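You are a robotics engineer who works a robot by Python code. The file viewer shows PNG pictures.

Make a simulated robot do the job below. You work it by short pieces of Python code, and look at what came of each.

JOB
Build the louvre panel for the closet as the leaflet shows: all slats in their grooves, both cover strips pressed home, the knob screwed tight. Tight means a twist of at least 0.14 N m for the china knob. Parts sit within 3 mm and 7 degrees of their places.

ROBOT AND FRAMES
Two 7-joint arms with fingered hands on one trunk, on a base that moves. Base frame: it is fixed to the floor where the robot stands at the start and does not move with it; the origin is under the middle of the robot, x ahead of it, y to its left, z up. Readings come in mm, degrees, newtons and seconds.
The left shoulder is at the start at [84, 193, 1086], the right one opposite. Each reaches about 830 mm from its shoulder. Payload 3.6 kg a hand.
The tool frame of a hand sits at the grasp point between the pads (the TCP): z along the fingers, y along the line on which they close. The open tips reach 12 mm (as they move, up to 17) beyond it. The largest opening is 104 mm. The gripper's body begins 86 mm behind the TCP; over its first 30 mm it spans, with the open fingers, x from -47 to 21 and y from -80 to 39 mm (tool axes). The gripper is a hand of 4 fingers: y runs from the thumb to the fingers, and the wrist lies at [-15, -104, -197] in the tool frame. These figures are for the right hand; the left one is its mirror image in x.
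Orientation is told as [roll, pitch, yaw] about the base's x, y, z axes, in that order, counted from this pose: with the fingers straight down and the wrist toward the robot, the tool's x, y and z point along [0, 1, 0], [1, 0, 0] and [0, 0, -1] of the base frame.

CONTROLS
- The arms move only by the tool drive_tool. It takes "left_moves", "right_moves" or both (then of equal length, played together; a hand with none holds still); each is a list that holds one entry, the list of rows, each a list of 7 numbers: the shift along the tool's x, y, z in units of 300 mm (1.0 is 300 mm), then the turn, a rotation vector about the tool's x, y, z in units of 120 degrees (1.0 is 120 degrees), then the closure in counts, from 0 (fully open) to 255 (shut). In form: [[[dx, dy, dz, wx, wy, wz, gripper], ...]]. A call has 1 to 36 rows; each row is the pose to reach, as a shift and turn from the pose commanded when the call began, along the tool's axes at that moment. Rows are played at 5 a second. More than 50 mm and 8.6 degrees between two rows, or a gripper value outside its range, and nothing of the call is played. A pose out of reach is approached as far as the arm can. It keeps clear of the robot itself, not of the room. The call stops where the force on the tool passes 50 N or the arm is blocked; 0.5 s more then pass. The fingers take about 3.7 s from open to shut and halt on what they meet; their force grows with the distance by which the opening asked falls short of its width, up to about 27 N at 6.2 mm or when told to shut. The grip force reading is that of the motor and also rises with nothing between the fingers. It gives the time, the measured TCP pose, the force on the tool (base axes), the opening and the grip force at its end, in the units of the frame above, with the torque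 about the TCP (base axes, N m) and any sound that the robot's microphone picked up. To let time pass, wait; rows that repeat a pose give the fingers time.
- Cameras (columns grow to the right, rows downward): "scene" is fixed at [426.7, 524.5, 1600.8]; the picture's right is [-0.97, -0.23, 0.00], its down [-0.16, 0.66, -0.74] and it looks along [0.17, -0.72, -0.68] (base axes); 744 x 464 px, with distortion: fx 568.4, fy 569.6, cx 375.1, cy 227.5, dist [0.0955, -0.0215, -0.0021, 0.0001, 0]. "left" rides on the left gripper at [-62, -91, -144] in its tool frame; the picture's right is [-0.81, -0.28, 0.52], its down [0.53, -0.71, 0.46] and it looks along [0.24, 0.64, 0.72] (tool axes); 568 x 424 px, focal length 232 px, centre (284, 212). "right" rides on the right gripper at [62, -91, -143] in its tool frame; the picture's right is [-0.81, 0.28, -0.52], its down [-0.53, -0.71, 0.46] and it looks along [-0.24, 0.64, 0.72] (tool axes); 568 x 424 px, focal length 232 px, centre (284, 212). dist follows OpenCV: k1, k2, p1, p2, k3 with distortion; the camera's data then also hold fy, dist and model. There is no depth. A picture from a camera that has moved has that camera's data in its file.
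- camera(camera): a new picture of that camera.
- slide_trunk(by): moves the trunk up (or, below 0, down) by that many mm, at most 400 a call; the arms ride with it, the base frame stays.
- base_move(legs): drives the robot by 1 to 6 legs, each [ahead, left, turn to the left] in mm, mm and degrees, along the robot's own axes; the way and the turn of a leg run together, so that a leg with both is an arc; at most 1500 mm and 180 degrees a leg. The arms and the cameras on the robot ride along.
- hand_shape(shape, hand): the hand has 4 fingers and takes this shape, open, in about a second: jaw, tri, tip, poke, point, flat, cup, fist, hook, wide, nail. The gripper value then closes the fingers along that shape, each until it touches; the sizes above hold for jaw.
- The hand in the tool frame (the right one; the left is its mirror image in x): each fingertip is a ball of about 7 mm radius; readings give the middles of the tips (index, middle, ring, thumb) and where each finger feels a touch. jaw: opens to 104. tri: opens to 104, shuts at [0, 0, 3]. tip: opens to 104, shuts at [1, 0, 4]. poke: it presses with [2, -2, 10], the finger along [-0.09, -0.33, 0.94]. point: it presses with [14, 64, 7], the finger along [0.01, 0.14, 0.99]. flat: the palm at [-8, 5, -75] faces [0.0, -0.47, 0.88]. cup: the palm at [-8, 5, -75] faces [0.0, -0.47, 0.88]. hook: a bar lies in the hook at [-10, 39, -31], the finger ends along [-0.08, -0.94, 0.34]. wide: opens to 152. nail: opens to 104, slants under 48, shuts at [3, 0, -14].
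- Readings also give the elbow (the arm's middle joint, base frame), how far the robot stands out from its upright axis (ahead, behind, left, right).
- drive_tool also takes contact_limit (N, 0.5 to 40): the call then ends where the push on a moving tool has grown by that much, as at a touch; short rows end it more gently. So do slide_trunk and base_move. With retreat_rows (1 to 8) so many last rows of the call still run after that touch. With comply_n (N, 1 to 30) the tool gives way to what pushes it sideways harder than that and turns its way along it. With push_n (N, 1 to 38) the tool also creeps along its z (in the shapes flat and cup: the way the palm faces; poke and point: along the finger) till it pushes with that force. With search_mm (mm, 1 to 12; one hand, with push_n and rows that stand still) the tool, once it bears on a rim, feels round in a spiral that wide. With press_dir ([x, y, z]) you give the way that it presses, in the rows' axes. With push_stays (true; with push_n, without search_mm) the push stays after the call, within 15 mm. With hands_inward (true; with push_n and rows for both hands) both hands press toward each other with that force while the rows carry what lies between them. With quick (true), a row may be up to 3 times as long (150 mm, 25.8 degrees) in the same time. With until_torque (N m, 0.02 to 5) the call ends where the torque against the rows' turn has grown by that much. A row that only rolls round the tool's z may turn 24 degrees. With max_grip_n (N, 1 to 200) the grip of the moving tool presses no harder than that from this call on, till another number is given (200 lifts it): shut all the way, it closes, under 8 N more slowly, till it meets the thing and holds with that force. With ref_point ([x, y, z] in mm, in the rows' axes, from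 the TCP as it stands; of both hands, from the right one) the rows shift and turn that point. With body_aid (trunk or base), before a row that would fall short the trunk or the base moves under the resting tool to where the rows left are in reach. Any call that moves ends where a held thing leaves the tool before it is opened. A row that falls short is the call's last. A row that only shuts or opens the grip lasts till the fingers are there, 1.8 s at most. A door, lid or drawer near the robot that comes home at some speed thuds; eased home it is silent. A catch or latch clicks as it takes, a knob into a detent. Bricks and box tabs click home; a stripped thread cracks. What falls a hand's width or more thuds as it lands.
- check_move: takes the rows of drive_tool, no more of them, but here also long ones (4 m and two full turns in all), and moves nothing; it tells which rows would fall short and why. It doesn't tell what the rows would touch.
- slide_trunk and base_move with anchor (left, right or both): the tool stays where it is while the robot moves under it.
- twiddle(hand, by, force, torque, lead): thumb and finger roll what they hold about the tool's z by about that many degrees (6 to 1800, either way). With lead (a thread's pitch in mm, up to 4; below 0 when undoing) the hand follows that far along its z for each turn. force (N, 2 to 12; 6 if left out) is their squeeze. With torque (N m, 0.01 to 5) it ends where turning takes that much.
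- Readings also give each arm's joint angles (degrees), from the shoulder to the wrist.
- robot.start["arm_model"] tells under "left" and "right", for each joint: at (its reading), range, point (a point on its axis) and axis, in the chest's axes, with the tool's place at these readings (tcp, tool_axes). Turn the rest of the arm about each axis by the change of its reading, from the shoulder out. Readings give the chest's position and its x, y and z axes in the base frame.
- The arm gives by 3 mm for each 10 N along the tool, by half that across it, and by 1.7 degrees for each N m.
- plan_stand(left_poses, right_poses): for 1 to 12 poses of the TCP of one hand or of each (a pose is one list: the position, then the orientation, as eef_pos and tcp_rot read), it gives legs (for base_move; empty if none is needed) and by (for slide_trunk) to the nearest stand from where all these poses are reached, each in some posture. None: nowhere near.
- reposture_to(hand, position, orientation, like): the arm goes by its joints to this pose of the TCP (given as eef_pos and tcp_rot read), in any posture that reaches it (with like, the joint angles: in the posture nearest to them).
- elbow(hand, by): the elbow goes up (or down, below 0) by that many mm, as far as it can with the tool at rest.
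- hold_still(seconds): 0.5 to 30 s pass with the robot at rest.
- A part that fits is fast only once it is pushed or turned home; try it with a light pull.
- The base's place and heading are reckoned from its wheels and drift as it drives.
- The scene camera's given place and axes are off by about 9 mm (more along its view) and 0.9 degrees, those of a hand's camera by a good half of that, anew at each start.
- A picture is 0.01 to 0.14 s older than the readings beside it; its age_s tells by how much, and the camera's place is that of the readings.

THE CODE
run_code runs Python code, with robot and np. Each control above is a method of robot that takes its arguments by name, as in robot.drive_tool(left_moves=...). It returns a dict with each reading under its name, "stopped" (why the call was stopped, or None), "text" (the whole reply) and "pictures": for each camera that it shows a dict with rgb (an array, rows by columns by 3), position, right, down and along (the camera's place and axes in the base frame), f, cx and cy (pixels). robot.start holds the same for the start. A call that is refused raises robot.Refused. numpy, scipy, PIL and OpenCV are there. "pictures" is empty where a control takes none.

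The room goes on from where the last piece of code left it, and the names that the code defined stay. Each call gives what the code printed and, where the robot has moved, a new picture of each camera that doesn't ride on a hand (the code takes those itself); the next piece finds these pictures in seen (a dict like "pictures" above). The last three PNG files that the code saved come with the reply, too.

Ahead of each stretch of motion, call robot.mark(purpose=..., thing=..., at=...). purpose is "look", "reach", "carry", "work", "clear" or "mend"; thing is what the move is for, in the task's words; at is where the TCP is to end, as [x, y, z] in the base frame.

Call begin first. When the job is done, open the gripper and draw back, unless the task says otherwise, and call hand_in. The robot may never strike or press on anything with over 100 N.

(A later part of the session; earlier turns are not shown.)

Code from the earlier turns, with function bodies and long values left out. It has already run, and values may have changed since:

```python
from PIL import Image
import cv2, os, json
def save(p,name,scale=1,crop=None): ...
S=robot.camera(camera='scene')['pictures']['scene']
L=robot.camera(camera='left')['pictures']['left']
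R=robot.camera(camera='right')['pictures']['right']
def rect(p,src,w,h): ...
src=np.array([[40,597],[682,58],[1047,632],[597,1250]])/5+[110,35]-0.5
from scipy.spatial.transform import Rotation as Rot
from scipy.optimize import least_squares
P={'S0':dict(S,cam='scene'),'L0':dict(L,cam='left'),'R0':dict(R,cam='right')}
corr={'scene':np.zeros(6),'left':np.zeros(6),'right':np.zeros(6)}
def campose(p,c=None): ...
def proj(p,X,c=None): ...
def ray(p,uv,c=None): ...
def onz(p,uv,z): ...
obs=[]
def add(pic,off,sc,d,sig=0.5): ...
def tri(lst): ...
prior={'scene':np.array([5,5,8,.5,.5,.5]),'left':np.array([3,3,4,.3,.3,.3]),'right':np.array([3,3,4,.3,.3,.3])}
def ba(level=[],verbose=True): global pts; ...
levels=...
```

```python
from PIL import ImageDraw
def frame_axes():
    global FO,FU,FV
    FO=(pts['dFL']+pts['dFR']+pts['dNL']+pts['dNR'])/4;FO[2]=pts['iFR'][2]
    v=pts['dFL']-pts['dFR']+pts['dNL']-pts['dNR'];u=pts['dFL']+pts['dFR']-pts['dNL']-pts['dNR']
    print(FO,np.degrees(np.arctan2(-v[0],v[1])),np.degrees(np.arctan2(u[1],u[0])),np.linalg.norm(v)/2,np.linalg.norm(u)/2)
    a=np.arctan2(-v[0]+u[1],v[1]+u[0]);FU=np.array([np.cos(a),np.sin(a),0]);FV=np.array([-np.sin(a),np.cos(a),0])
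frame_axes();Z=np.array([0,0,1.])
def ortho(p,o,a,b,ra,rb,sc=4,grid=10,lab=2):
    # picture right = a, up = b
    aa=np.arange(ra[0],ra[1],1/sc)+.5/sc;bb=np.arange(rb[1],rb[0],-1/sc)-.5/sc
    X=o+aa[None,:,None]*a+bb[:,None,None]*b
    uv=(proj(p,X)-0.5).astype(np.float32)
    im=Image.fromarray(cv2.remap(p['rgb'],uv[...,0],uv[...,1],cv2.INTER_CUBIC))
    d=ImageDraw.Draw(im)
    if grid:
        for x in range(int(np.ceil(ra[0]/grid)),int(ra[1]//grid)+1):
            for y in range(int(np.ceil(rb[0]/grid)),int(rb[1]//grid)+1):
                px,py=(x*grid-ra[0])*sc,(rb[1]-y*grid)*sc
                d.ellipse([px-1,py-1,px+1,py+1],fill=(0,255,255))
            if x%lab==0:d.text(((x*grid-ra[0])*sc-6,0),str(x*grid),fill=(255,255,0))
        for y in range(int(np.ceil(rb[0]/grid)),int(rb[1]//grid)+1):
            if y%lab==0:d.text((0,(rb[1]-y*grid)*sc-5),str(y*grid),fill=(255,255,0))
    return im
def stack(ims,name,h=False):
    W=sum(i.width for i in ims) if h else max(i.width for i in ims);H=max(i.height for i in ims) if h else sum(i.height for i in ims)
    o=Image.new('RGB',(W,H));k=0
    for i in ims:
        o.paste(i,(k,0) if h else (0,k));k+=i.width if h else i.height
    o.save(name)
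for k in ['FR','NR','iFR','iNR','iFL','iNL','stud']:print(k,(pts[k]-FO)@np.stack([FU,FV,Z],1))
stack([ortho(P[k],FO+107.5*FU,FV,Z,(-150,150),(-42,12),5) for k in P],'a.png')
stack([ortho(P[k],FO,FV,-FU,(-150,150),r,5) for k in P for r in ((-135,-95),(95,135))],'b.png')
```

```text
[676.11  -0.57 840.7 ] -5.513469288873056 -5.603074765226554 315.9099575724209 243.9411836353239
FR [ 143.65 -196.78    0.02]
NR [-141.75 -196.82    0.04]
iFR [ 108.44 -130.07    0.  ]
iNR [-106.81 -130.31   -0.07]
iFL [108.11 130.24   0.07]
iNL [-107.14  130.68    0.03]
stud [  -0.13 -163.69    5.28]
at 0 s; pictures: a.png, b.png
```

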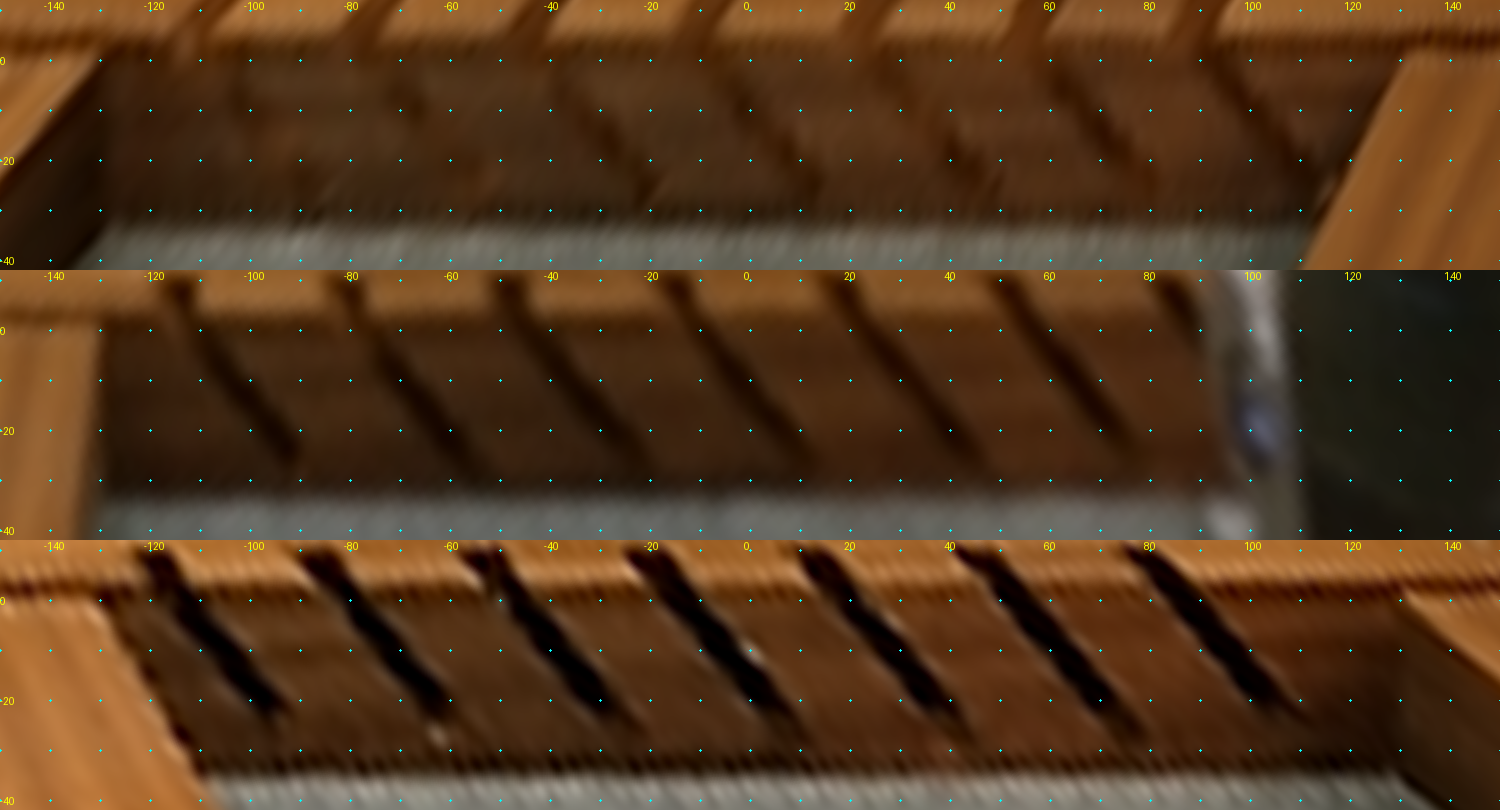

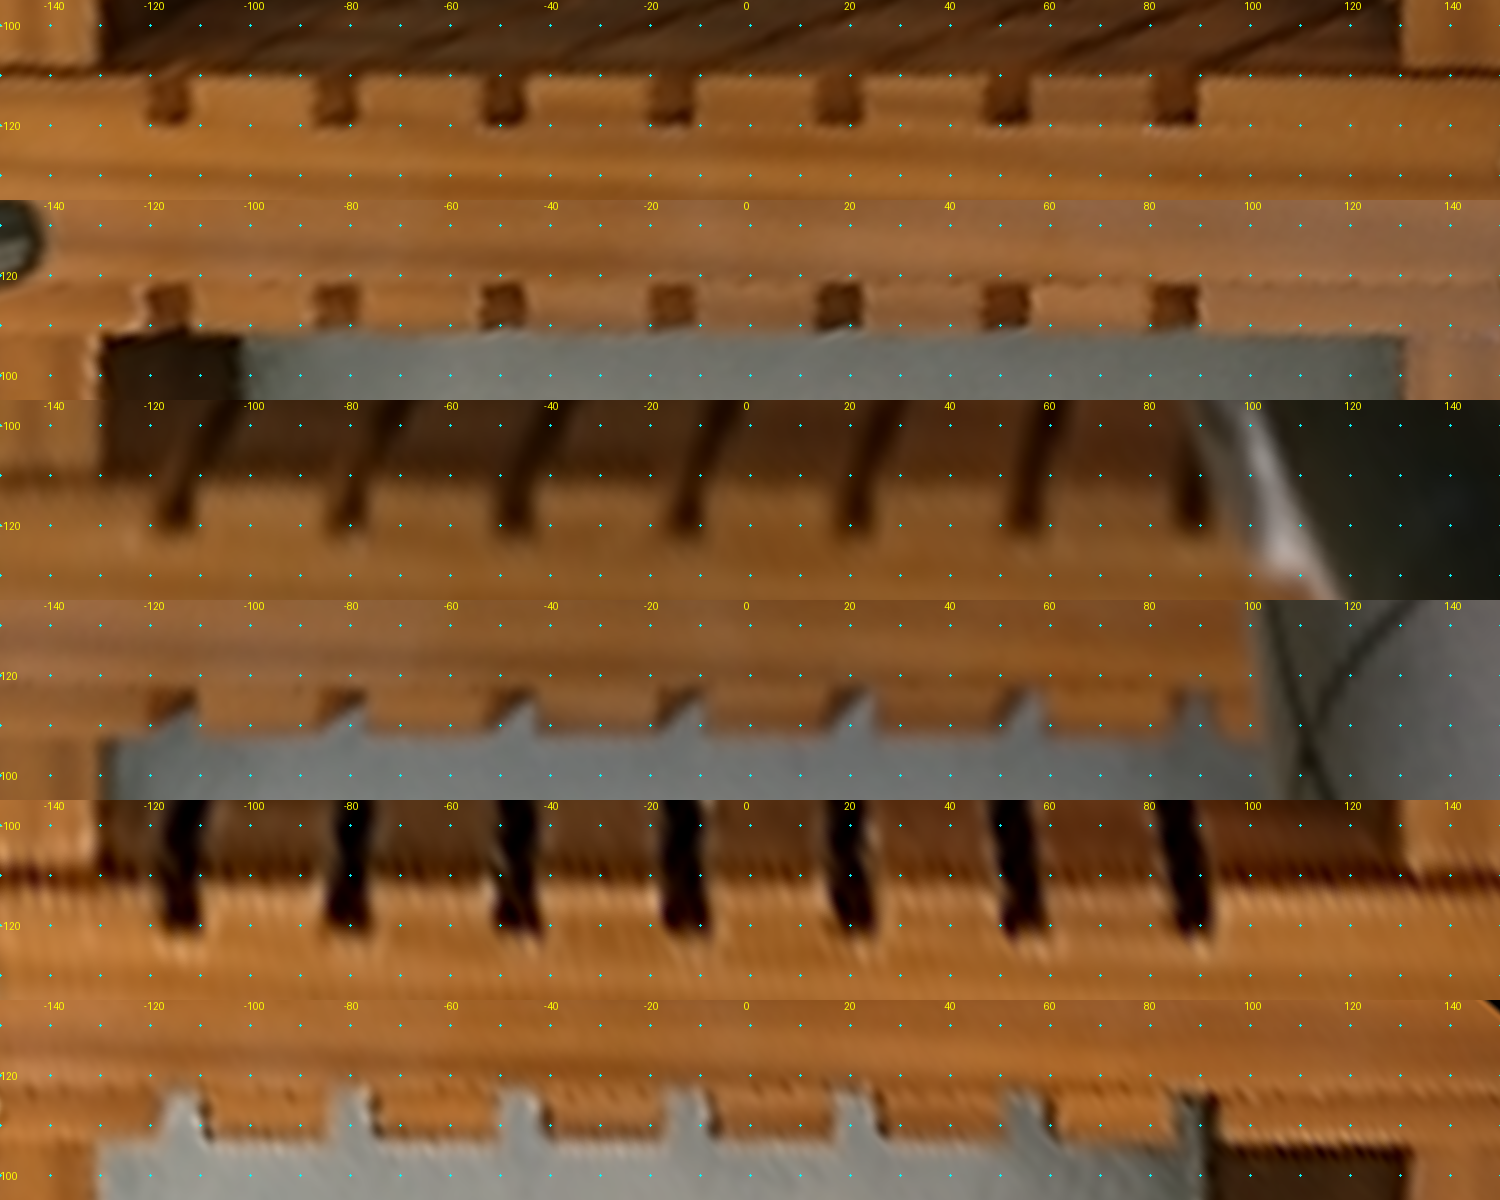

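```python
levels=[['FR','NR'],['iFR','iNR','iFL','iNL'],['dFR','dNR','dFL','dNL'],['tFL','tNL','tNR'],['s%d%s'%(i,e) for i in range(1,8) for e in 'fn']]
ba(levels,False);frame_axes();print(corr)
for k in ['FR','NR','NRb','iFR','iNR','iFL','iNL','stud','dFR']:print(k,(pts[k]-FO)@np.stack([FU,FV,Z],1))
X_,Y_=np.eye(3)[:2]
stack([Image.fromarray(S['rgb']).crop((530,0,680,115)).resize((1050,805),Image.LANCZOS)],'a.png')
stack([ortho(P['S0'],np.array([0,0,828.]),-Y_,X_,(180,780),(380,860),2.4,20,2)],'b.png')
for uv in [(385,462),(440,300),(510,105)]:print('edge',onz(P['S0'],uv,807))
for uv in [(229,285),(319,161)]:print('leaflet foot',onz(P['S0'],uv,807))
for rp in ([[675,-308,840,0,0,-96.5],[650,-545,840,0,0,-96.5],[665,-120,850,40,0,-95.5],[685,85,850,0,40,-95.5]],):
    try: print(robot.plan_stand(right_poses=rp)['text'])
    except Exception as e: print(e)
```

```text
[676.17  -0.68 840.55] -5.511519862690049 -5.603495139046146 315.9406130449171 243.9777145517222
{'scene': array([-0.76, -0.98,  2.26,  0.31,  0.25,  0.28]), 'left': array([-0.14, -0.38,  1.73, -0.57, -0.01, -0.01]), 'right': array([-0.37,  0.61, -2.31, -0.03,  0.18, -0.33])}
FR [ 143.37 -196.66    0.54]
NR [-141.97 -196.78    0.58]
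NRb [-142.51 -196.78  -35.23]
iFR [ 108.53 -130.11    0.  ]
iNR [-106.79 -130.31   -0.07]
iFL [108.15 130.24   0.07]
iNL [-107.14  130.68    0.02]
stud [  -0.17 -163.69    5.45]
dFR [ 122.54 -157.95    8.39]
edge [499.2  150.67 807.  ]
edge [ 464.23 -161.18  807.  ]
edge [ 379.07 -876.69  807.  ]
leaflet foot [ 851.04 -110.55  807.  ]
leaflet foot [ 803.76 -522.3   807.  ]
legs: [[150.0, 0.0, 0.0], [0.0, 0.0, 15.0]]
by: 0.0
at 0 s; pictures: scene, a.png, b.png
```

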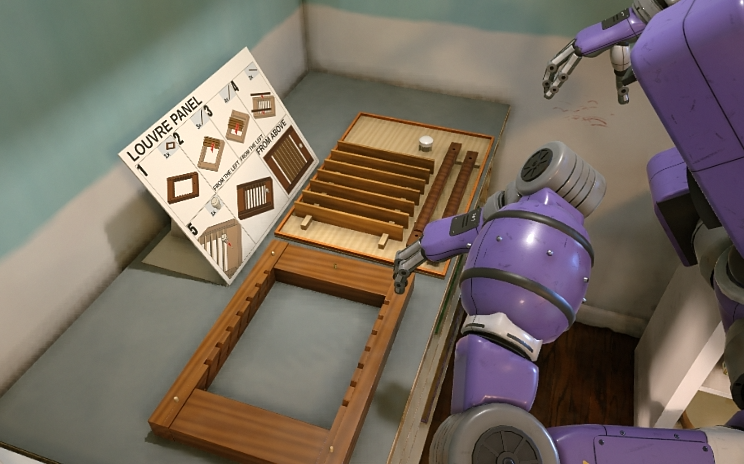

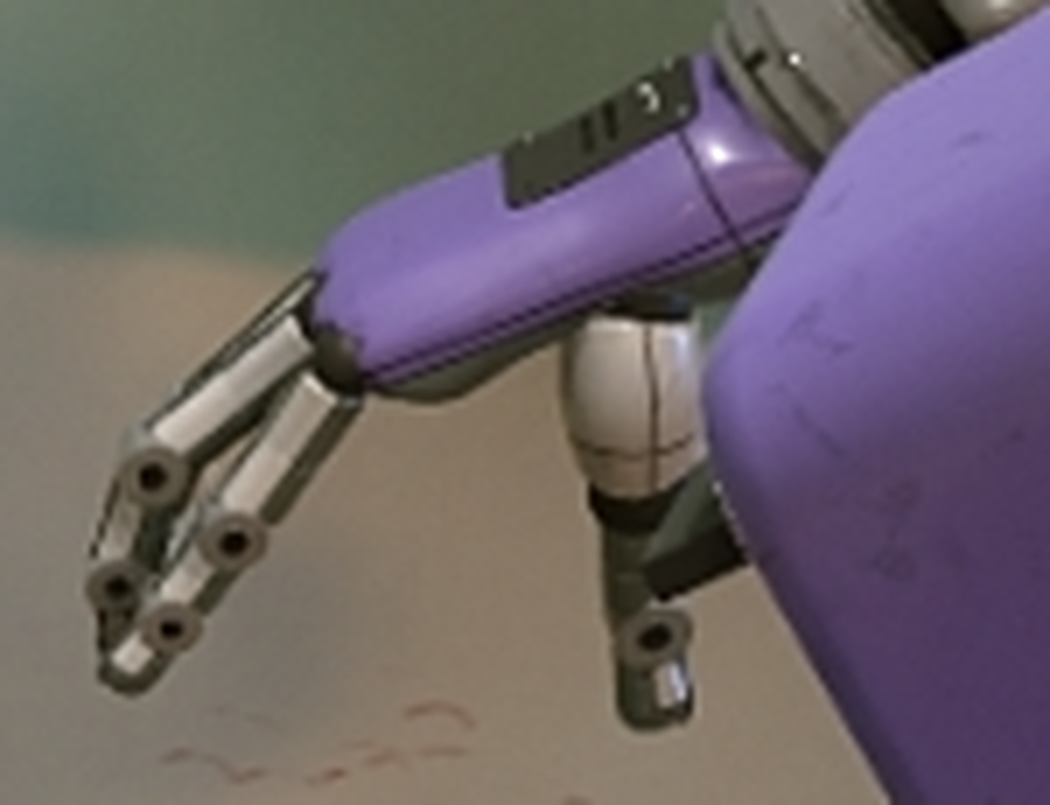

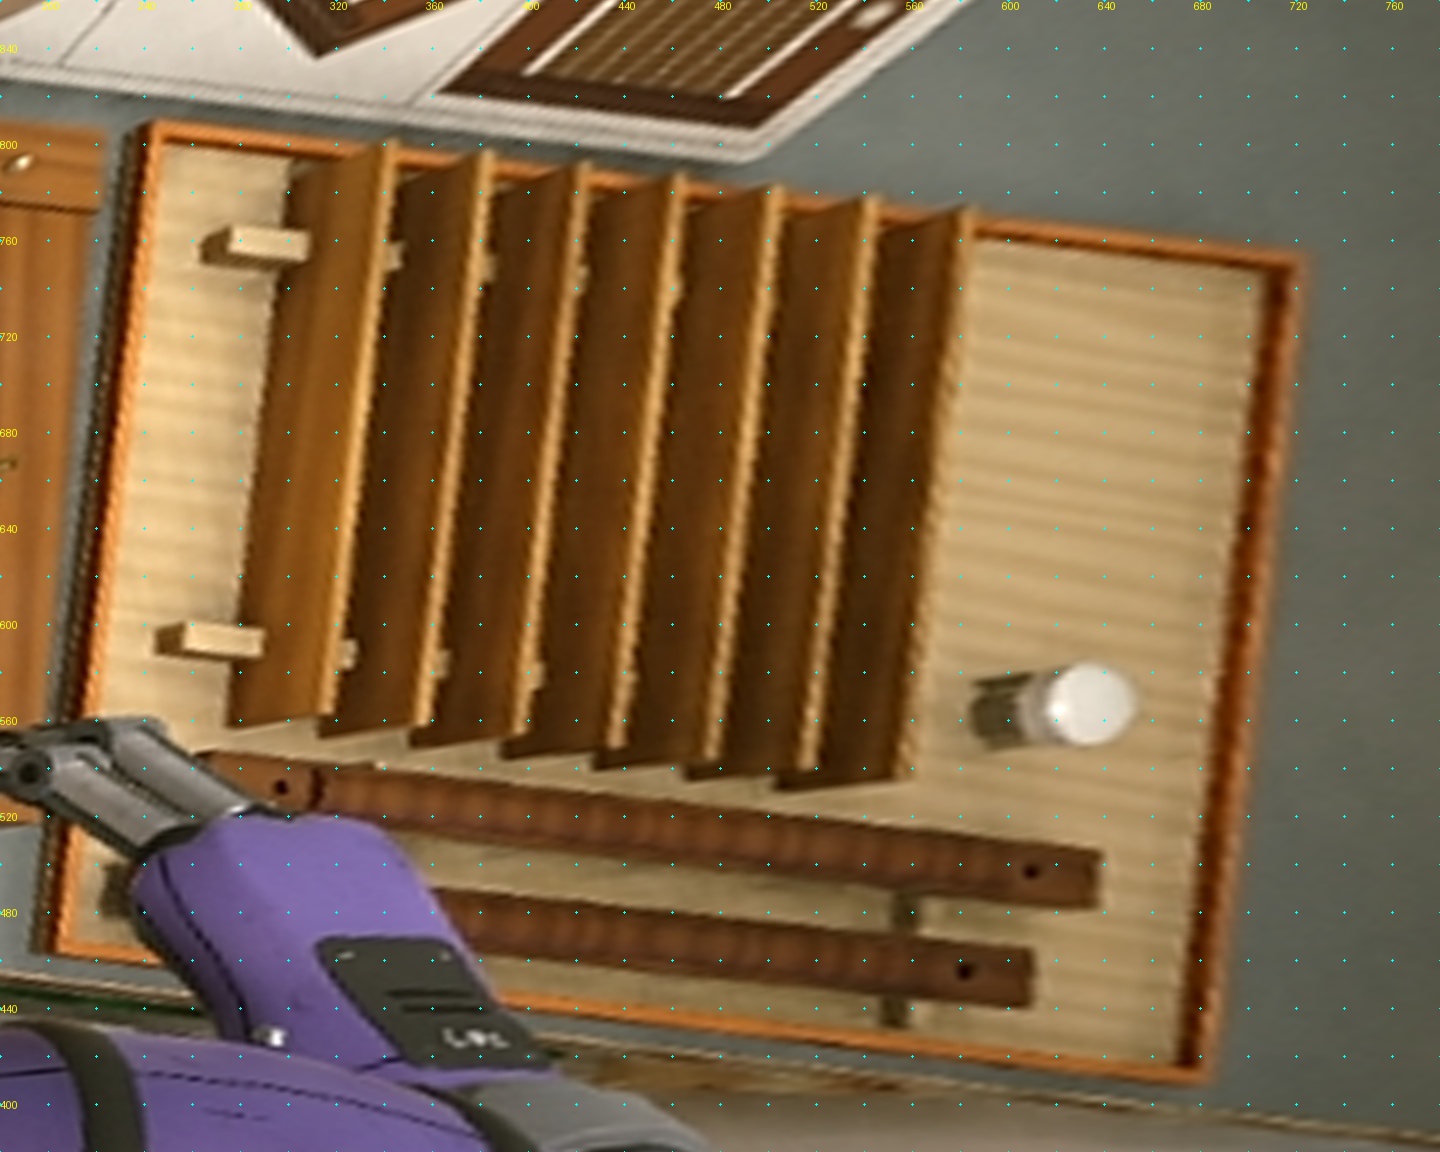

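```python
AM=robot.start['arm_model'];st=robot.start
R0=np.array([[0,1,0],[1,0,0],[0,0,-1.]]).T
def rpy2R(r):return Rot.from_euler('xyz',r,degrees=True).as_matrix()@R0
def R2rpy(Rm):return Rot.from_matrix(Rm@R0.T).as_euler('xyz',degrees=True)
def rv(ax,deg):return Rot.from_rotvec(np.radians(deg)*np.array(ax,float)/np.linalg.norm(ax)).as_matrix()
def fk(h,q,s=None):
    s=s or st
    m=AM[h];Rm=np.eye(3);t=np.zeros(3);js=[]
    for i in range(7):
        p=np.array(m['point'][i]);js.append(Rm@p+t)
        Ri=rv(m['axis'][i],q[i]-m['at'][i]);t=t+Rm@(p-Ri@p);Rm=Rm@Ri
    C=np.array(s['chest axes']).T;c=np.array(s['chest position'])
    return C@(Rm@m['tcp']+t)+c, C@Rm@np.array(m['tool_axes']).T,[C@j+c for j in js]
print(fk('right',st['right_joint angles']))
def ik(h,p,Rm,q0,s=None,w=0.02):
    lo,hi=np.array(AM[h]['range']).T
    def f(q):
        a,b,_=fk(h,q,s);return np.r_[a-p,np.degrees(Rot.from_matrix(b@Rm.T).as_rotvec())*3,w*(q-q0)]
    r=least_squares(f,np.clip(q0,lo+1,hi-1),bounds=(lo,hi));return r.x,np.linalg.norm(r.fun[:6])
for sgn in (1,-1):
    q=np.array(st['right_joint angles']);print('sgn',sgn)
    for nm,p,Rm in [('mid',[500,-350,1000],rpy2R([0,0,45*sgn])),('r1',[675,-308,840],rpy2R([0,0,90*sgn-6.5])),('r7',[650,-545,840],rpy2R([0,0,90*sgn-6.5])),('r1',[675,-308,840],rpy2R([0,0,90*sgn-6.5])),('g1',[665,-120,850],rv(FU,40)@rpy2R([0,0,90*sgn-5.5])),('g7',[685,85,850],rv(FU,40)@rpy2R([0,0,90*sgn-5.5]))]:
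        q,e=ik('right',np.array(p),Rm,q);j=fk('right',q)[2];print(nm,q.round(),round(e,1),'elb',j[3].round(),'wr',j[5].round(),Rm[:,2])
```

```text
(array([ 278.19, -395.63, 1115.3 ]), array([[-0.,  1.,  0.],
       [ 1.,  0., -0.],
       [-0.,  0., -1.]]), [array([  83.09, -124.1 , 1085.68]), array([  83.09, -192.1 , 1085.68]), array([  72.34, -284.  , 1071.19]), array([  58.76, -503.79, 1063.68]), array([  98.17, -491.96, 1151.12]), array([ 173.69, -410.6 , 1312.45]), array([ 206.79, -410.6 , 1268.57])])
sgn 1
mid [-36. 101.  86.  97. 112. -73. -27.] 0.0 elb [ 166. -493. 1115.] wr [ 437. -434. 1197.] [ 0.  0. -1.]
r1 [-61. 147.  90.  25. 127. -81. -95.] 23.7 elb [ 360. -338. 1063.] wr [ 640. -404. 1040.] [ 0.  0. -1.]
r7 [ -61.  136.   90.   11.  124.  -82. -118.] 79.7 elb [ 326. -389. 1067.] wr [ 551. -571. 1050.] [ 0.  0. -1.]
r1 [-61. 147.  90.  25. 127. -81. -95.] 23.7 elb [ 360. -338. 1063.] wr [ 640. -404. 1040.] [ 0.  0. -1.]
g1 [-66. 147.  85.  44. 164. -66. -97.] 31.0 elb [ 356. -338. 1038.] wr [ 638. -312.  975.] [ 0.06  0.64 -0.77]
g7 [-66. 147.  83.  79. 164. -21. -92.] 87.9 elb [ 356. -338. 1037.] wr [ 567. -152.  969.] [ 0.06  0.64 -0.77]
sgn -1
mid [ -32.  110.   83.  117.   67. -100.   86.] 0.0 elb [ 205. -476. 1137.] wr [ 416. -287. 1197.] [ 0.  0. -1.]
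r1 [-61. 147.  90.  62.  56. -99. 123.] 31.5 elb [ 360. -338. 1063.] wr [ 625. -223. 1042.] [ 0.  0. -1.]
r7 [-62. 147.  90.  19.  54. -79.  88.] 10.2 elb [ 360. -338. 1061.] wr [ 631. -435. 1036.] [ 0.  0. -1.]
r1 [-61. 147.  90.  62.  56. -99. 123.] 31.5 elb [ 360. -338. 1063.] wr [ 625. -223. 1042.] [ 0.  0. -1.]
g1 [-59. 147.  90.  70.  90. -79. 133.] 27.3 elb [ 360. -338. 1073.] wr [ 607. -187. 1062.] [ 0.06  0.64 -0.77]
g7 [-64. 147.  90.  90.  81. -54. 155.] 131.4 elb [ 358. -338. 1049.] wr [ 539. -113. 1025.] [ 0.06  0.64 -0.77]
at 0 s; pictures: none, as the robot has not moved
```

```python
for uv in [(22,338),(30,366),(0,400)]:print([onz(P['R0'],uv,z).round() for z in (50,200,350)])
for uv in [(37,211),(240,343)]:print('shelf',[onz(P['R0'],uv,z).round() for z in (0,100,200)])
def shifted(dx,dy,a):
    Rz=rv(Z,a);return {'chest position':Rz@np.array(st['chest position'])+[dx,dy,0],'chest axes':(Rz@np.array(st['chest axes']).T).T}
def poses(sgn):return [('r1',[675,-308,840],rpy2R([0,0,90*sgn-6.5])),('r7',[650,-545,840],rpy2R([0,0,90*sgn-6.5])),('r7u',[650,-545,900],rpy2R([0,0,90*sgn-6.5])),('g1',[665,-130,855],rv(FU,40)@rpy2R([0,0,90*sgn-5.5])),('g7',[685,85,850],rv(FU,40)@rpy2R([0,0,90*sgn-5.5])),('stud',[660,-163,860],rpy2R([0,0,0])),('farstrip',[797,-12,850],rpy2R([0,0,-5.5])),('nearstrip',[555,11,850],rpy2R([0,0,-5.5])),('strip2',[470,-427,825],rpy2R([0,0,-6])),('knob',[565,-625,830],rpy2R([0,0,-30]))]
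for b in [(140,0,0),(150,50,0),(150,0,10),(180,20,0)]:
  s=shifted(*b)
  for sgn in (-1,1):
    print(b,sgn);q=np.array([100,40,-45,70,30*sgn,-80,-60*sgn])
    for nm,p,Rm in poses(sgn):
        q,e=ik('right',np.array(p),Rm,q,s);j=fk('right',q,s)[2];print('  ',nm,q.round(),round(e,1),'elb',j[3].round(),'wr',j[5].round())
```

```text
1.   43.] 0.0 elb [ 454. -280.  892.] wr [ 647. -440. 1037.]
   r7u [  85.   16.   29.   82.  -49. -106.   38.] 0.0 elb [ 472. -290.  922.] wr [ 647. -440. 1097.]
   g1 [  62.  -23.   11.  112.  -30. -115.   73.] 70.3 elb [388. -75. 846.] wr [ 600. -159. 1026.]
   g7 [  72.  -23.  -16.   84.   -4. -115.  119.] 46.7 elb [423. -63. 882.] wr [ 650.   31. 1035.]
   stud [  68.   30.  -24.  124.   27. -106.   37.] 0.0 elb [ 400. -337.  872.] wr [ 556. -178. 1057.]
   farstrip [ 89.   3. -39.  79.  11. -93.  42.] 0.0 elb [ 493. -188.  926.] wr [ 692.  -17. 1047.]
   nearstrip [ 103.   20.  -81.  131.   39. -115.  101.] 0.0 elb [ 509. -270.  985.] wr [ 450.    6. 1047.]
   strip2 [100. 120. -90. 135.  60. -34.  38.] 0.0 elb [ 103. -477. 1138.] wr [ 365. -431. 1022.]
   knob [104. 100. -85.  90.  76. -41.  29.] 0.0 elb [ 198. -504. 1097.] wr [ 467. -586. 1027.]
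(140, 0, 0) 1
   r1 [  79.   45.  -18.   76.   86. -102.  -69.] 0.0 elb [ 404. -406.  945.] wr [ 678. -413. 1037.]
   r7 [ 111.   50.  -32.   11.   72. -107. -121.] 17.1 elb [ 436. -421. 1063.] wr [ 634. -632. 1043.]
   r7u [ 119.   50.  -35.   11.   70. -112. -119.] 16.3 elb [ 437. -421. 1094.] wr [ 634. -633. 1102.]
   g1 [ 103.   16.  -12.    2.   93. -114. -106.] 73.9 elb [ 516. -270. 1007.] wr [ 770. -351.  893.]
   g7 [ 65.  -3. -10.  84.  74. -81. -61.] 0.0 elb [ 412. -173.  837.] wr [ 680. -122.  934.]
   stud [  60.   -0.   -3.  124.   -1. -114.    2.] 0.0 elb [ 390. -188.  820.] wr [ 556. -178. 1057.]
   farstrip [ 80. -15. -14.  79. -15. -92.  21.] 0.0 elb [ 459. -104.  899.] wr [ 692.  -17. 1047.]
   nearstrip [  44.  -22.  -36.  131.  -39. -115.   14.] 0.0 elb [297. -61. 811.] wr [ 450.    6. 1047.]
   strip2 [  34.   16.   56.  135.   40. -115.  -21.] 0.0 elb [ 242. -303.  793.] wr [ 365. -431. 1022.]
   knob [ 51.  37.  48.  90.  24. -94. -15.] 0.0 elb [ 314. -398.  868.] wr [ 467. -586. 1027.]
(150, 50, 0) -1
   r1 [  73.   -4.   15.   96.  -58. -115.   52.] 0.0 elb [ 454. -126.  863.] wr [ 672. -203. 1037.]
   r7 [ 79.  21.  33.  75. -42. -97.  42.] 0.0 elb [ 456. -267.  904.] wr [ 647. -440. 1037.]
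   r7u [  86.   23.   30.   76.  -43. -103.   38.] 0.0 elb [ 472. -276.  934.] wr [ 647. -440. 1097.]
   g1 [  68.  -23.   22.  111.  -37. -115.   60.] 68.6 elb [420. -30. 860.] wr [ 616. -155. 1032.]
   g7 [  63.  -23.  -11.   99.  -13. -115.  107.] 59.0 elb [399. -15. 852.] wr [ 628.   30. 1023.]
   stud [  60.   28.  -10.  126.   26. -107.   25.] 0.0 elb [ 383. -285.  850.] wr [ 556. -178. 1057.]
   farstrip [ 82.   5. -29.  87.   7. -96.  33.] 0.0 elb [ 484. -153.  898.] wr [ 692.  -17. 1047.]
   nearstrip [ 100.   29.  -77.  139.   38. -115.   97.] 0.0 elb [ 497. -271.  976.] wr [ 450.    6. 1047.]
   strip2 [110. 123. -96. 126.  75. -35.  16.] 0.1 elb [  91. -420. 1117.] wr [ 365. -431. 1022.]
   knob [113.  98. -93.  77.  87. -41.  13.] 0.0 elb [ 216. -455. 1087.] wr [ 467. -586. 1027.]
(150, 50, 0) 1
   r1 [  78.   48.  -15.   71.   87. -105.  -76.] 0.0 elb [ 405. -369.  953.] wr [ 678. -413. 1037.]
   r7 [ 111.   53.  -29.   11.   67. -105. -126.] 36.2 elb [ 431. -384. 1067.] wr [ 614. -608. 1049.]
   r7u [ 119.   54.  -30.   11.   64. -110. -123.] 35.7 elb [ 431. -385. 1097.] wr [ 614. -609. 1107.]
   g1 [ 103.   23.  -83.    4.  164. -115. -108.] 70.4 elb [ 515. -235.  986.] wr [ 762. -355.  894.]
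   g7 [104.  40. -88.  88. 159. -34. -91.] 0.0 elb [ 477. -318.  999.] wr [ 680. -122.  934.]
   stud [102.  64. -71. 126.  50. -77.  62.] 0.1 elb [ 386. -411. 1036.] wr [ 556. -178. 1057.]
   farstrip [109.  25. -76.  87.  43. -81.  65.] 0.0 elb [ 520. -249. 1020.] wr [ 692.  -17. 1047.]
   nearstrip [ 101.   30.  -79.  139.   39. -114.   99.] 0.0 elb [ 499. -272.  983.] wr [ 450.    6. 1047.]
   strip2 [111. 123. -97. 126.  75. -36.  16.] 0.1 elb [  91. -420. 1115.] wr [ 365. -431. 1022.]
   knob [114.  99. -94.  77.  87. -41.  13.] 0.0 elb [ 216. -455. 1086.] wr [ 467. -586. 1027.]
(150, 0, 10) -1
   r1 [  70.   -6.   24.  105.  -66. -115.   47.] 0.0 elb [ 466. -117.  852.] wr [ 672. -203. 1037.]
   r7 [  73.   20.   45.   90.  -47. -101.   36.] 0.0 elb [ 482. -263.  877.] wr [ 647. -440. 1037.]
   r7u [  79.   23.   41.   90.  -49. -107.   31.] 0.0 elb [ 501. -277.  907.] wr [ 647. -440. 1097.]
   g1 [  64.  -23.   24.  120.  -39. -115.   62.] 73.4 elb [415. -36. 848.] wr [ 610. -151. 1028.]
   g7 [  61.  -23.   -6.  104.  -18. -115.  109.] 60.7 elb [399. -24. 846.] wr [ 623.   28. 1021.]
   stud [  54.   30.   -4.  133.   23. -113.   30.] 0.0 elb [ 411. -305.  841.] wr [ 556. -178. 1057.]
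   farstrip [  79.    9.  -25.   93.    4. -101.   36.] 0.0 elb [ 506. -170.  885.] wr [ 692.  -17. 1047.]
   nearstrip [ 110.   31.  -87.  140.   46. -115.  114.] 0.1 elb [ 559. -260. 1019.] wr [ 450.    6. 1047.]
   strip2 [ 74. 136. -90. 136.  25. -10.  78.] 0.0 elb [ 177. -431. 1242.] wr [ 365. -431. 1022.]
   knob [ 91. 116. -87.  91.  89. -29.  24.] 0.1 elb [ 226. -480. 1147.] wr [ 467. -586. 1027.]
(150, 0, 10) 1
   r1 [  58.   51.    7.   86.   86. -107.  -67.] 0.0 elb [ 412. -399.  923.] wr [ 678. -413. 1037.]
   r7 [ 104.   63.  -16.   11.   62. -112. -125.] 8.0 elb [ 462. -417. 1061.] wr [ 645. -641. 1040.]
   r7u [ 119.   65.  -49.   11.   84. -115. -121.] 7.1 elb [ 463. -418. 1093.] wr [ 645. -642. 1099.]
   g1 [ 70.  72. -51.  94. 157. -55. -95.] 0.0 elb [ 399. -446. 1003.] wr [ 660. -337.  939.]
   g7 [ 90.  47. -71.  96. 137. -29. -74.] 0.0 elb [ 498. -346.  965.] wr [ 680. -122.  934.]
   stud [ 87.  70. -56. 133.  47. -84.  69.] 0.0 elb [ 428. -435. 1022.] wr [ 556. -178. 1057.]
   farstrip [101.  31. -66.  93.  37. -90.  67.] 0.0 elb [ 551. -263.  991.] wr [ 692.  -17. 1047.]
   nearstrip [ 110.   31.  -87.  140.   46. -115.  114.] 0.0 elb [ 559. -260. 1019.] wr [ 450.    6. 1047.]
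   strip2 [ 74. 136. -90. 136.  25. -10.  78.] 0.0 elb [ 177. -431. 1242.] wr [ 365. -431. 1022.]
   knob [ 91. 116. -87.  91.  89. -29.  24.] 0.1 elb [ 226. -480. 1147.] wr [ 467. -586. 1027.]
(180, 20, 0) -1
   r1 [  69.  -11.   16.  105.  -65. -115.   48.] 0.0 elb [ 466. -118.  853.] wr [ 672. -203. 1037.]
   r7 [  75.   14.   37.   89.  -46. -101.   36.] 0.0 elb [ 479. -265.  879.] wr [ 647. -440. 1037.]
   r7u [  82.   17.   33.   89.  -48. -107.   32.] 0.0 elb [ 498. -279.  908.] wr [ 647. -440. 1097.]
   g1 [  53.  -23.    9.  125.  -30. -115.   70.] 80.3 elb [389. -54. 824.] wr [ 584. -147. 1017.]
   g7 [  57.  -23.  -18.  105.  -11. -115.  113.] 63.7 elb [403. -42. 838.] wr [ 620.   23. 1018.]
   stud [  60.   30.  -16.  133.   27. -110.   34.] 0.0 elb [ 410. -323.  853.] wr [ 556. -178. 1057.]
   farstrip [  81.    5.  -36.   93.    8. -100.   40.] 0.0 elb [ 511. -184.  894.] wr [ 692.  -17. 1047.]
   nearstrip [ 110.   22.  -89.  140.   45. -115.  113.] 0.0 elb [ 555. -262. 1017.] wr [ 450.    6. 1047.]
   strip2 [ 66. 130. -78. 135.  32. -10.  71.] 0.0 elb [ 172. -430. 1238.] wr [ 365. -431. 1022.]
   knob [ 78. 107. -71.  90.  89. -30.  23.] 0.1 elb [ 223. -478. 1140.] wr [ 467. -586. 1027.]
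(180, 20, 0) 1
   r1 [  70.   52.  -15.   85.   92. -101.  -68.] 0.0 elb [ 404. -414.  945.] wr [ 678. -413. 1037.]
   r7 [ 110.   54.  -33.   11.   73. -110. -125.] 10.1 elb [ 460. -415. 1062.] wr [ 642. -639. 1041.]
   r7u [ 120.   55.  -45.   11.   79. -115. -122.] 9.2 elb [ 461. -415. 1093.] wr [ 643. -640. 1100.]
   g1 [ 64.  55. -33.  93. 134. -65. -79.] 0.0 elb [ 382. -418.  933.] wr [ 660. -337.  939.]
   g7 [ 76.  31. -51.  96. 110. -45. -59.] 0.0 elb [ 467. -314.  894.] wr [ 680. -122.  934.]
   stud [  67.   44.  -29.  133.   36. -102.   48.] 0.0 elb [ 414. -379.  905.] wr [ 556. -178. 1057.]
   farstrip [ 88.  12. -47.  93.  19. -98.  50.] 0.0 elb [ 526. -218.  922.] wr [ 692.  -17. 1047.]
   nearstrip [ 110.   22.  -89.  140.   45. -115.  113.] 0.0 elb [ 555. -262. 1017.] wr [ 450.    6. 1047.]
   strip2 [ 66. 130. -78. 135.  32. -10.  71.] 0.0 elb [ 172. -430. 1238.] wr [ 365. -431. 1022.]
   knob [ 78. 107. -71.  90.  89. -30.  23.] 0.1 elb [ 223. -478. 1140.] wr [ 467. -586. 1027.]
at 0 s; pictures: none, as the robot has not moved
```

```python
for uv in [(22,338),(30,366),(0,400)]:print([onz(P['R0'],uv,z).round() for z in (50,200,350)])
for uv in [(37,211),(240,343)]:print('shelf',[onz(P['R0'],uv,z).round() for z in (0,100,200)])
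def ikm(h,p,Rm,q0,s=None):
    lo,hi=np.array(AM[h]['range']).T
    def f(q):
        a,b,_=fk(h,q,s);m=np.minimum(q-lo,hi-q)
        return np.r_[a-p,np.degrees(Rot.from_matrix(b@Rm.T).as_rotvec())*3,np.exp(-m/20)*2]
    r=least_squares(f,np.clip(q0,lo+1,hi-1),bounds=(lo,hi),max_nfev=60);return r.x,np.linalg.norm(r.fun[:6]),np.minimum(r.x-lo,hi-r.x).min()
for b in [(80,0,0),(130,0,0),(130,0,-6)]:
    s=shifted(*b);print(b)
    for nm,p,Rm in poses(-1):
        q,e,m=ikm('right',np.array(p),Rm,np.array([115,35,-80,70,40,-80,110]),s);j=fk('right',q,s)[2];print('  ',nm,q.round(),round(e,1),round(m),'elb',j[3].round())
```

```text
[array([146., -42.,  50.]), array([151., -78., 200.]), array([ 156., -114.,  350.])]
[array([  89., -119.,   50.]), array([ 101., -145.,  200.]), array([ 113., -172.,  350.])]
[array([  -2., -117.,   50.]), array([  22., -144.,  200.]), array([  45., -171.,  350.])]
shelf [array([537., 275.,   0.]), array([510., 226., 100.]), array([482., 178., 200.])]
shelf [array([ 410., -796.,    0.]), array([ 392., -759.,  100.]), array([ 375., -722.,  200.])]
(80, 0, 0)
   r1 [ 135.   33. -120.   75.   80.  -97.  136.] 0.0 18 elb [ 435. -343. 1127.]
   r7 [ 126.   56. -104.   62.   61.  -88.  105.] 0.0 27 elb [ 362. -435. 1086.]
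   r7u [ 134.   56. -107.   62.   63.  -93.  102.] 0.0 22 elb [ 358. -436. 1115.]
   g1 [128.  38. -99.  85.  96. -82. 141.] 0.0 31 elb [ 426. -362. 1101.]
   g7 [126.   3. -98.  58.  98. -82. 150.] 0.0 22 elb [ 476. -177. 1094.]
   stud [116.  50. -86. 110.  52. -72.  65.] 0.0 34 elb [ 385. -412. 1060.]
   farstrip [118.   8. -86.  56.  53. -68.  59.] 0.0 31 elb [ 475. -208. 1055.]
   nearstrip [ 133.   20. -107.  120.   55.  -86.  111.] 0.0 24 elb [ 463. -272. 1125.]
   strip2 [ 92. 109. -79. 127.  60. -37.  43.] 0.0 17 elb [ 104. -497. 1129.]
   knob [ 57.  89. -34.  79.  75. -46.  27.] 0.0 58 elb [ 194. -504. 1076.]
(130, 0, 0)
   r1 [ 139.   40. -122.   91.   80.  -98.  145.] 0.0 17 elb [ 462. -375. 1137.]
   r7 [ 128.   67. -105.   79.   59.  -92.  111.] 0.0 23 elb [ 364. -467. 1089.]
   r7u [ 138.   67. -108.   79.   61.  -98.  107.] 0.0 17 elb [ 359. -468. 1113.]
   g1 [ 130.   45. -101.   99.   95.  -80.  150.] 0.0 22 elb [ 455. -390. 1106.]
   g7 [124.   9. -94.  76.  92. -83. 162.] 0.1 10 elb [ 526. -213. 1086.]
   stud [118.  55. -89. 122.  50. -75.  72.] 0.0 22 elb [ 415. -431. 1066.]
   farstrip [119.  16. -91.  75.  52. -73.  71.] 0.0 39 elb [ 520. -250. 1063.]
   nearstrip [ 136.   17. -109.  129.   57.  -88.  122.] 0.0 15 elb [ 514. -259. 1144.]
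   strip2 [ 94. 118. -86. 134.  58. -33.  41.] 0.0 10 elb [ 108. -481. 1147.]
   knob [ 84.  99. -68.  88.  79. -39.  30.] 0.0 48 elb [ 202. -504. 1109.]
(130, 0, -6)
   r1 [ 137.   30. -121.   85.   82.  -97.  142.] 0.0 18 elb [ 454. -364. 1139.]
   r7 [ 128.   56. -107.   73.   61.  -90.  111.] 0.0 25 elb [ 364. -462. 1093.]
   r7u [ 137.   56. -110.   74.   64.  -95.  107.] 0.0 20 elb [ 359. -462. 1123.]
   g1 [ 130.   35. -101.   94.   96.  -80.  147.] 0.0 25 elb [ 446. -382. 1111.]
   g7 [ 128.   -1. -101.   68.  100.  -79.  157.] 0.0 15 elb [ 505. -198. 1106.]
   stud [119.  46. -90. 117.  51. -74.  70.] 0.0 27 elb [ 408. -427. 1066.]
   farstrip [118.   6. -89.  67.  52. -71.  67.] 0.0 29 elb [ 503. -236. 1059.]
   nearstrip [ 135.   11. -107.  125.   57.  -87.  118.] 0.0 19 elb [ 495. -265. 1138.]
   strip2 [ 91. 108. -79. 133.  58. -38.  43.] 0.0 11 elb [ 104. -497. 1129.]
   knob [ 61.  89. -37.  87.  72. -47.  29.] 0.0 57 elb [ 191. -513. 1076.]
at 0 s; pictures: none, as the robot has not moved
```

```python
from scipy.spatial.transform import Slerp
from scipy.ndimage import gaussian_filter1d
last=robot.start
cmd={h:(np.array(last[h+'_eef_pos'],float),rpy2R(last[h+'_tcp_rot'])) for h in('left','right')}
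grip={'left':0,'right':0}
def meas(h):return np.array(last[h+'_eef_pos'],float),rpy2R(last[h+'_tcp_rot'])
def cnt(w):return float(np.clip(255*(1-w/104),0,255))
def path(h,wps,v=40,w=7.5,n=None,smooth=0.5,ease=True):
    # wps: list of (pos,R[,speed mm/row]); returns list of poses
    ps=[cmd[h][0]]+[np.array(x[0],float) for x in wps];Rs=[cmd[h][1]]+[x[1] for x in wps]
    T=[0]
    for i,x in enumerate(wps):
        a=np.degrees(Rot.from_matrix(Rs[i].T@Rs[i+1]).magnitude())
        T.append(T[-1]+max(np.linalg.norm(ps[i+1]-ps[i])/(x[2] if len(x)>2 else v),a/w,1e-3))
    T=np.array(T);tt=np.linspace(0,T[-1],400)
    pp=np.stack([np.interp(tt,T,np.array(ps)[:,k]) for k in range(3)],1)
    if smooth and len(wps)>1:
        ex=np.r_[2*pp[0]-pp[:0:-1],pp,2*pp[-1]-pp[-2::-1]];pp=gaussian_filter1d(ex,min(smooth/T[-1],.2)*400,axis=0)[399:799]
    m=n or int(np.ceil(T[-1]))+(1 if ease and T[-1]>2 else 0)
    wt=np.ones(m)
    if ease and m>=T[-1]+1 and m>2:wt[0]=wt[-1]=.5
    ts=np.clip(np.cumsum(wt)/wt.sum()*T[-1],0,T[-1])
    RR=Slerp(T,Rot.from_matrix(Rs))(ts).as_matrix()
    return [(np.array([np.interp(t,tt,pp[:,k]) for k in range(3)]),r) for t,r in zip(ts,RR)]
def rows(h,pl,g=None):
    p0,Rc=cmd[h];g=grip[h] if g is None else g
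    gs=list(g) if np.ndim(g) else [g]*len(pl)
    return [[[float(x) for x in np.r_[Rc.T@(p-p0)/300,np.degrees(Rot.from_matrix(Rc.T@r).as_rotvec())/120,gg]] for (p,r),gg in zip(pl,gs)]]
def show(r,hs=('right',)):
    print('t',r['time'],'stopped:',r['stopped'])
    for h in hs:
        print(h,'pos',r[h+'_eef_pos'],'rot',r[h+'_tcp_rot'],'F',r[h+'_contact_force'],'T',r[h+'_wrist_torque'],'w',r[h+'_width'],r[h+'_finger_force'],'| meas-cmd',meas(h)[0]-cmd[h][0],np.degrees(Rot.from_matrix(meas(h)[1]@cmd[h][1].T).as_rotvec()))
    known=set(robot.start)
    for l in r['text'].split('\n'):
        if l.split(':')[0] not in known:print('  >',l)
def play(pl,g={},quiet=False,**kw):
    global last
    a={h+'_moves':rows(h,pl[h],g.get(h)) for h in pl}
    last=robot.drive_tool(**a,**kw)
    for h in pl:
        grip[h]=a[h+'_moves'][0][-1][6]
        cmd[h]=pl[h][-1] if not(last['stopped'] or 'push_n' in kw or 'comply_n' in kw) else meas(h)
    if not quiet:show(last,list(pl))
    return last
def chk(pl,g={}):print(robot.check_move(**{h+'_moves':rows(h,pl[h],g.get(h)) for h in pl})['text'])
def snap(name,cam):
    P[name]=dict(robot.camera(camera=cam)['pictures'][cam],cam=cam,state={k:v for k,v in last.items() if k!='pictures'},cmd=dict(cmd));return P[name]
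plL=path('left',[([540,290,1010],rpy2R([0,0,-45]))])
plR=path('right',[([400,-385,1070],rpy2R([0,0,-15]))],n=len(plL))
print(len(plL));chk({'left':plL,'right':plR})
```

```text
9
every row is in reach
left fingertips at the last pose, as now bent (base frame): [[577.0, 244.0, 1007.0], [589.0, 255.0, 1006.0], [602.0, 267.0, 1010.0], [498.0, 331.0, 1008.0]]
right fingertips at the last pose, as now bent (base frame): [[457.0, -394.0, 1068.0], [454.0, -410.0, 1067.0], [450.0, -427.0, 1071.0], [343.0, -369.0, 1069.0]]
at 0 s; pictures: scene
```

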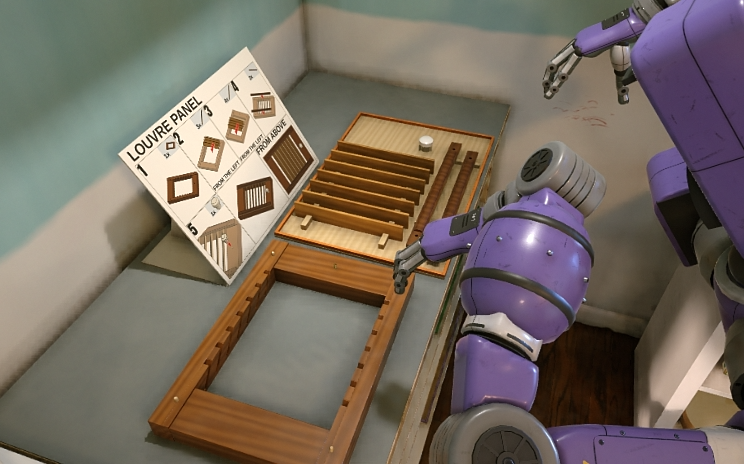

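```python
plL=path('left',[([540,315,1000],rpy2R([0,0,-45]))])
plR=path('right',[([400,-385,1060],rpy2R([0,0,-15]))],n=len(plL))
robot.mark(purpose='reach',thing='first slat',at=[676,-309,840])
play({'left':plL,'right':plR},{'right':cnt(20)})
print(last['text'])
snap('S1','scene');snap('L1','left');snap('R1','right')
save(P['L1'],'a.png',2);save(P['R1'],'b.png',2)
u,v=proj(P['S1'],cmd['right'][0]);save(P['S1'],'c.png',7,(int(u)-40,max(0,int(v)-100),int(u)+110,int(v)+20))
```

```text
t 2.5 stopped: None
left pos [540.8, 314.0, 999.7] rot [0.2, -0.4, -45.3] F [-0.1, -0.1, -0.1] T [-0.03, -0.01, -0.04] w 103.9 0.0 | meas-cmd [ 0.8 -1.  -0.3] [-0.14 -0.42 -0.3 ]
right pos [400.3, -384.3, 1060.1] rot [-0.2, -0.1, -14.7] F [0.2, 0.0, -1.0] T [0.01, -0.04, -0.03] w 19.3 0.0 | meas-cmd [0.3 0.7 0.1] [-0.22 -0.05  0.3 ]
  > left joints allow a turn about the tool's z of: [70.0, -200.0]
  > right joints allow a turn about the tool's z of: [30.0, -190.0]
time: 2.5
left_eef_pos: [540.8, 314.0, 999.7]
left_tcp_rot: [0.2, -0.4, -45.3]
left_contact_force: [-0.1, -0.1, -0.1]
left_wrist_torque: [-0.03, -0.01, -0.04]
left_width: 103.9
left_finger_force: 0.0
left_shape: jaw
left_fingertips: [[-5.5, 58.1, 2.9], [10.9, 59.2, 4.0], [27.2, 60.1, 0.0], [-0.3, -58.5, 1.9]]
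left_joint angles: [111.5, 67.8, -53.5, 92.4, 100.1, -80.6, -20.9]
left_elbow: [224.0, 472.3, 1074.1]
right_eef_pos: [400.3, -384.3, 1060.1]
right_tcp_rot: [-0.2, -0.1, -14.7]
right_contact_force: [0.2, 0.0, -1.0]
right_wrist_torque: [0.01, -0.04, -0.03]
right_width: 19.3
right_finger_force: 0.0
right_shape: jaw
right_fingertips: [[6.9, 16.7, 3.2], [-10.8, 17.0, 3.9], [-27.1, 17.5, 0.5], [-1.2, -18.0, 2.8]]
right_joint angles: [-13.7, 87.5, 86.4, 125.9, 84.0, -97.6, 44.6]
right_elbow: [95.6, -505.9, 1094.2]
left joints allow a turn about the tool's z of: [70.0, -200.0]
right joints allow a turn about the tool's z of: [30.0, -190.0]
trunk travel left (down, up): [-316.0, 220.0]
robot x, y, heading: [-1.3, -3.5, -0.1]
stands out: [615.0, 281.0, 541.0, 570.0]
chest position: [66.5, 0.6, 1096.6]
chest axes: [[0.8344, -0.0001, -0.5511], [0.0, 1.0, -0.0001], [0.5511, 0.0001, 0.8344]]
at 2 s; pictures: scene, a.png, b.png, c.png
```

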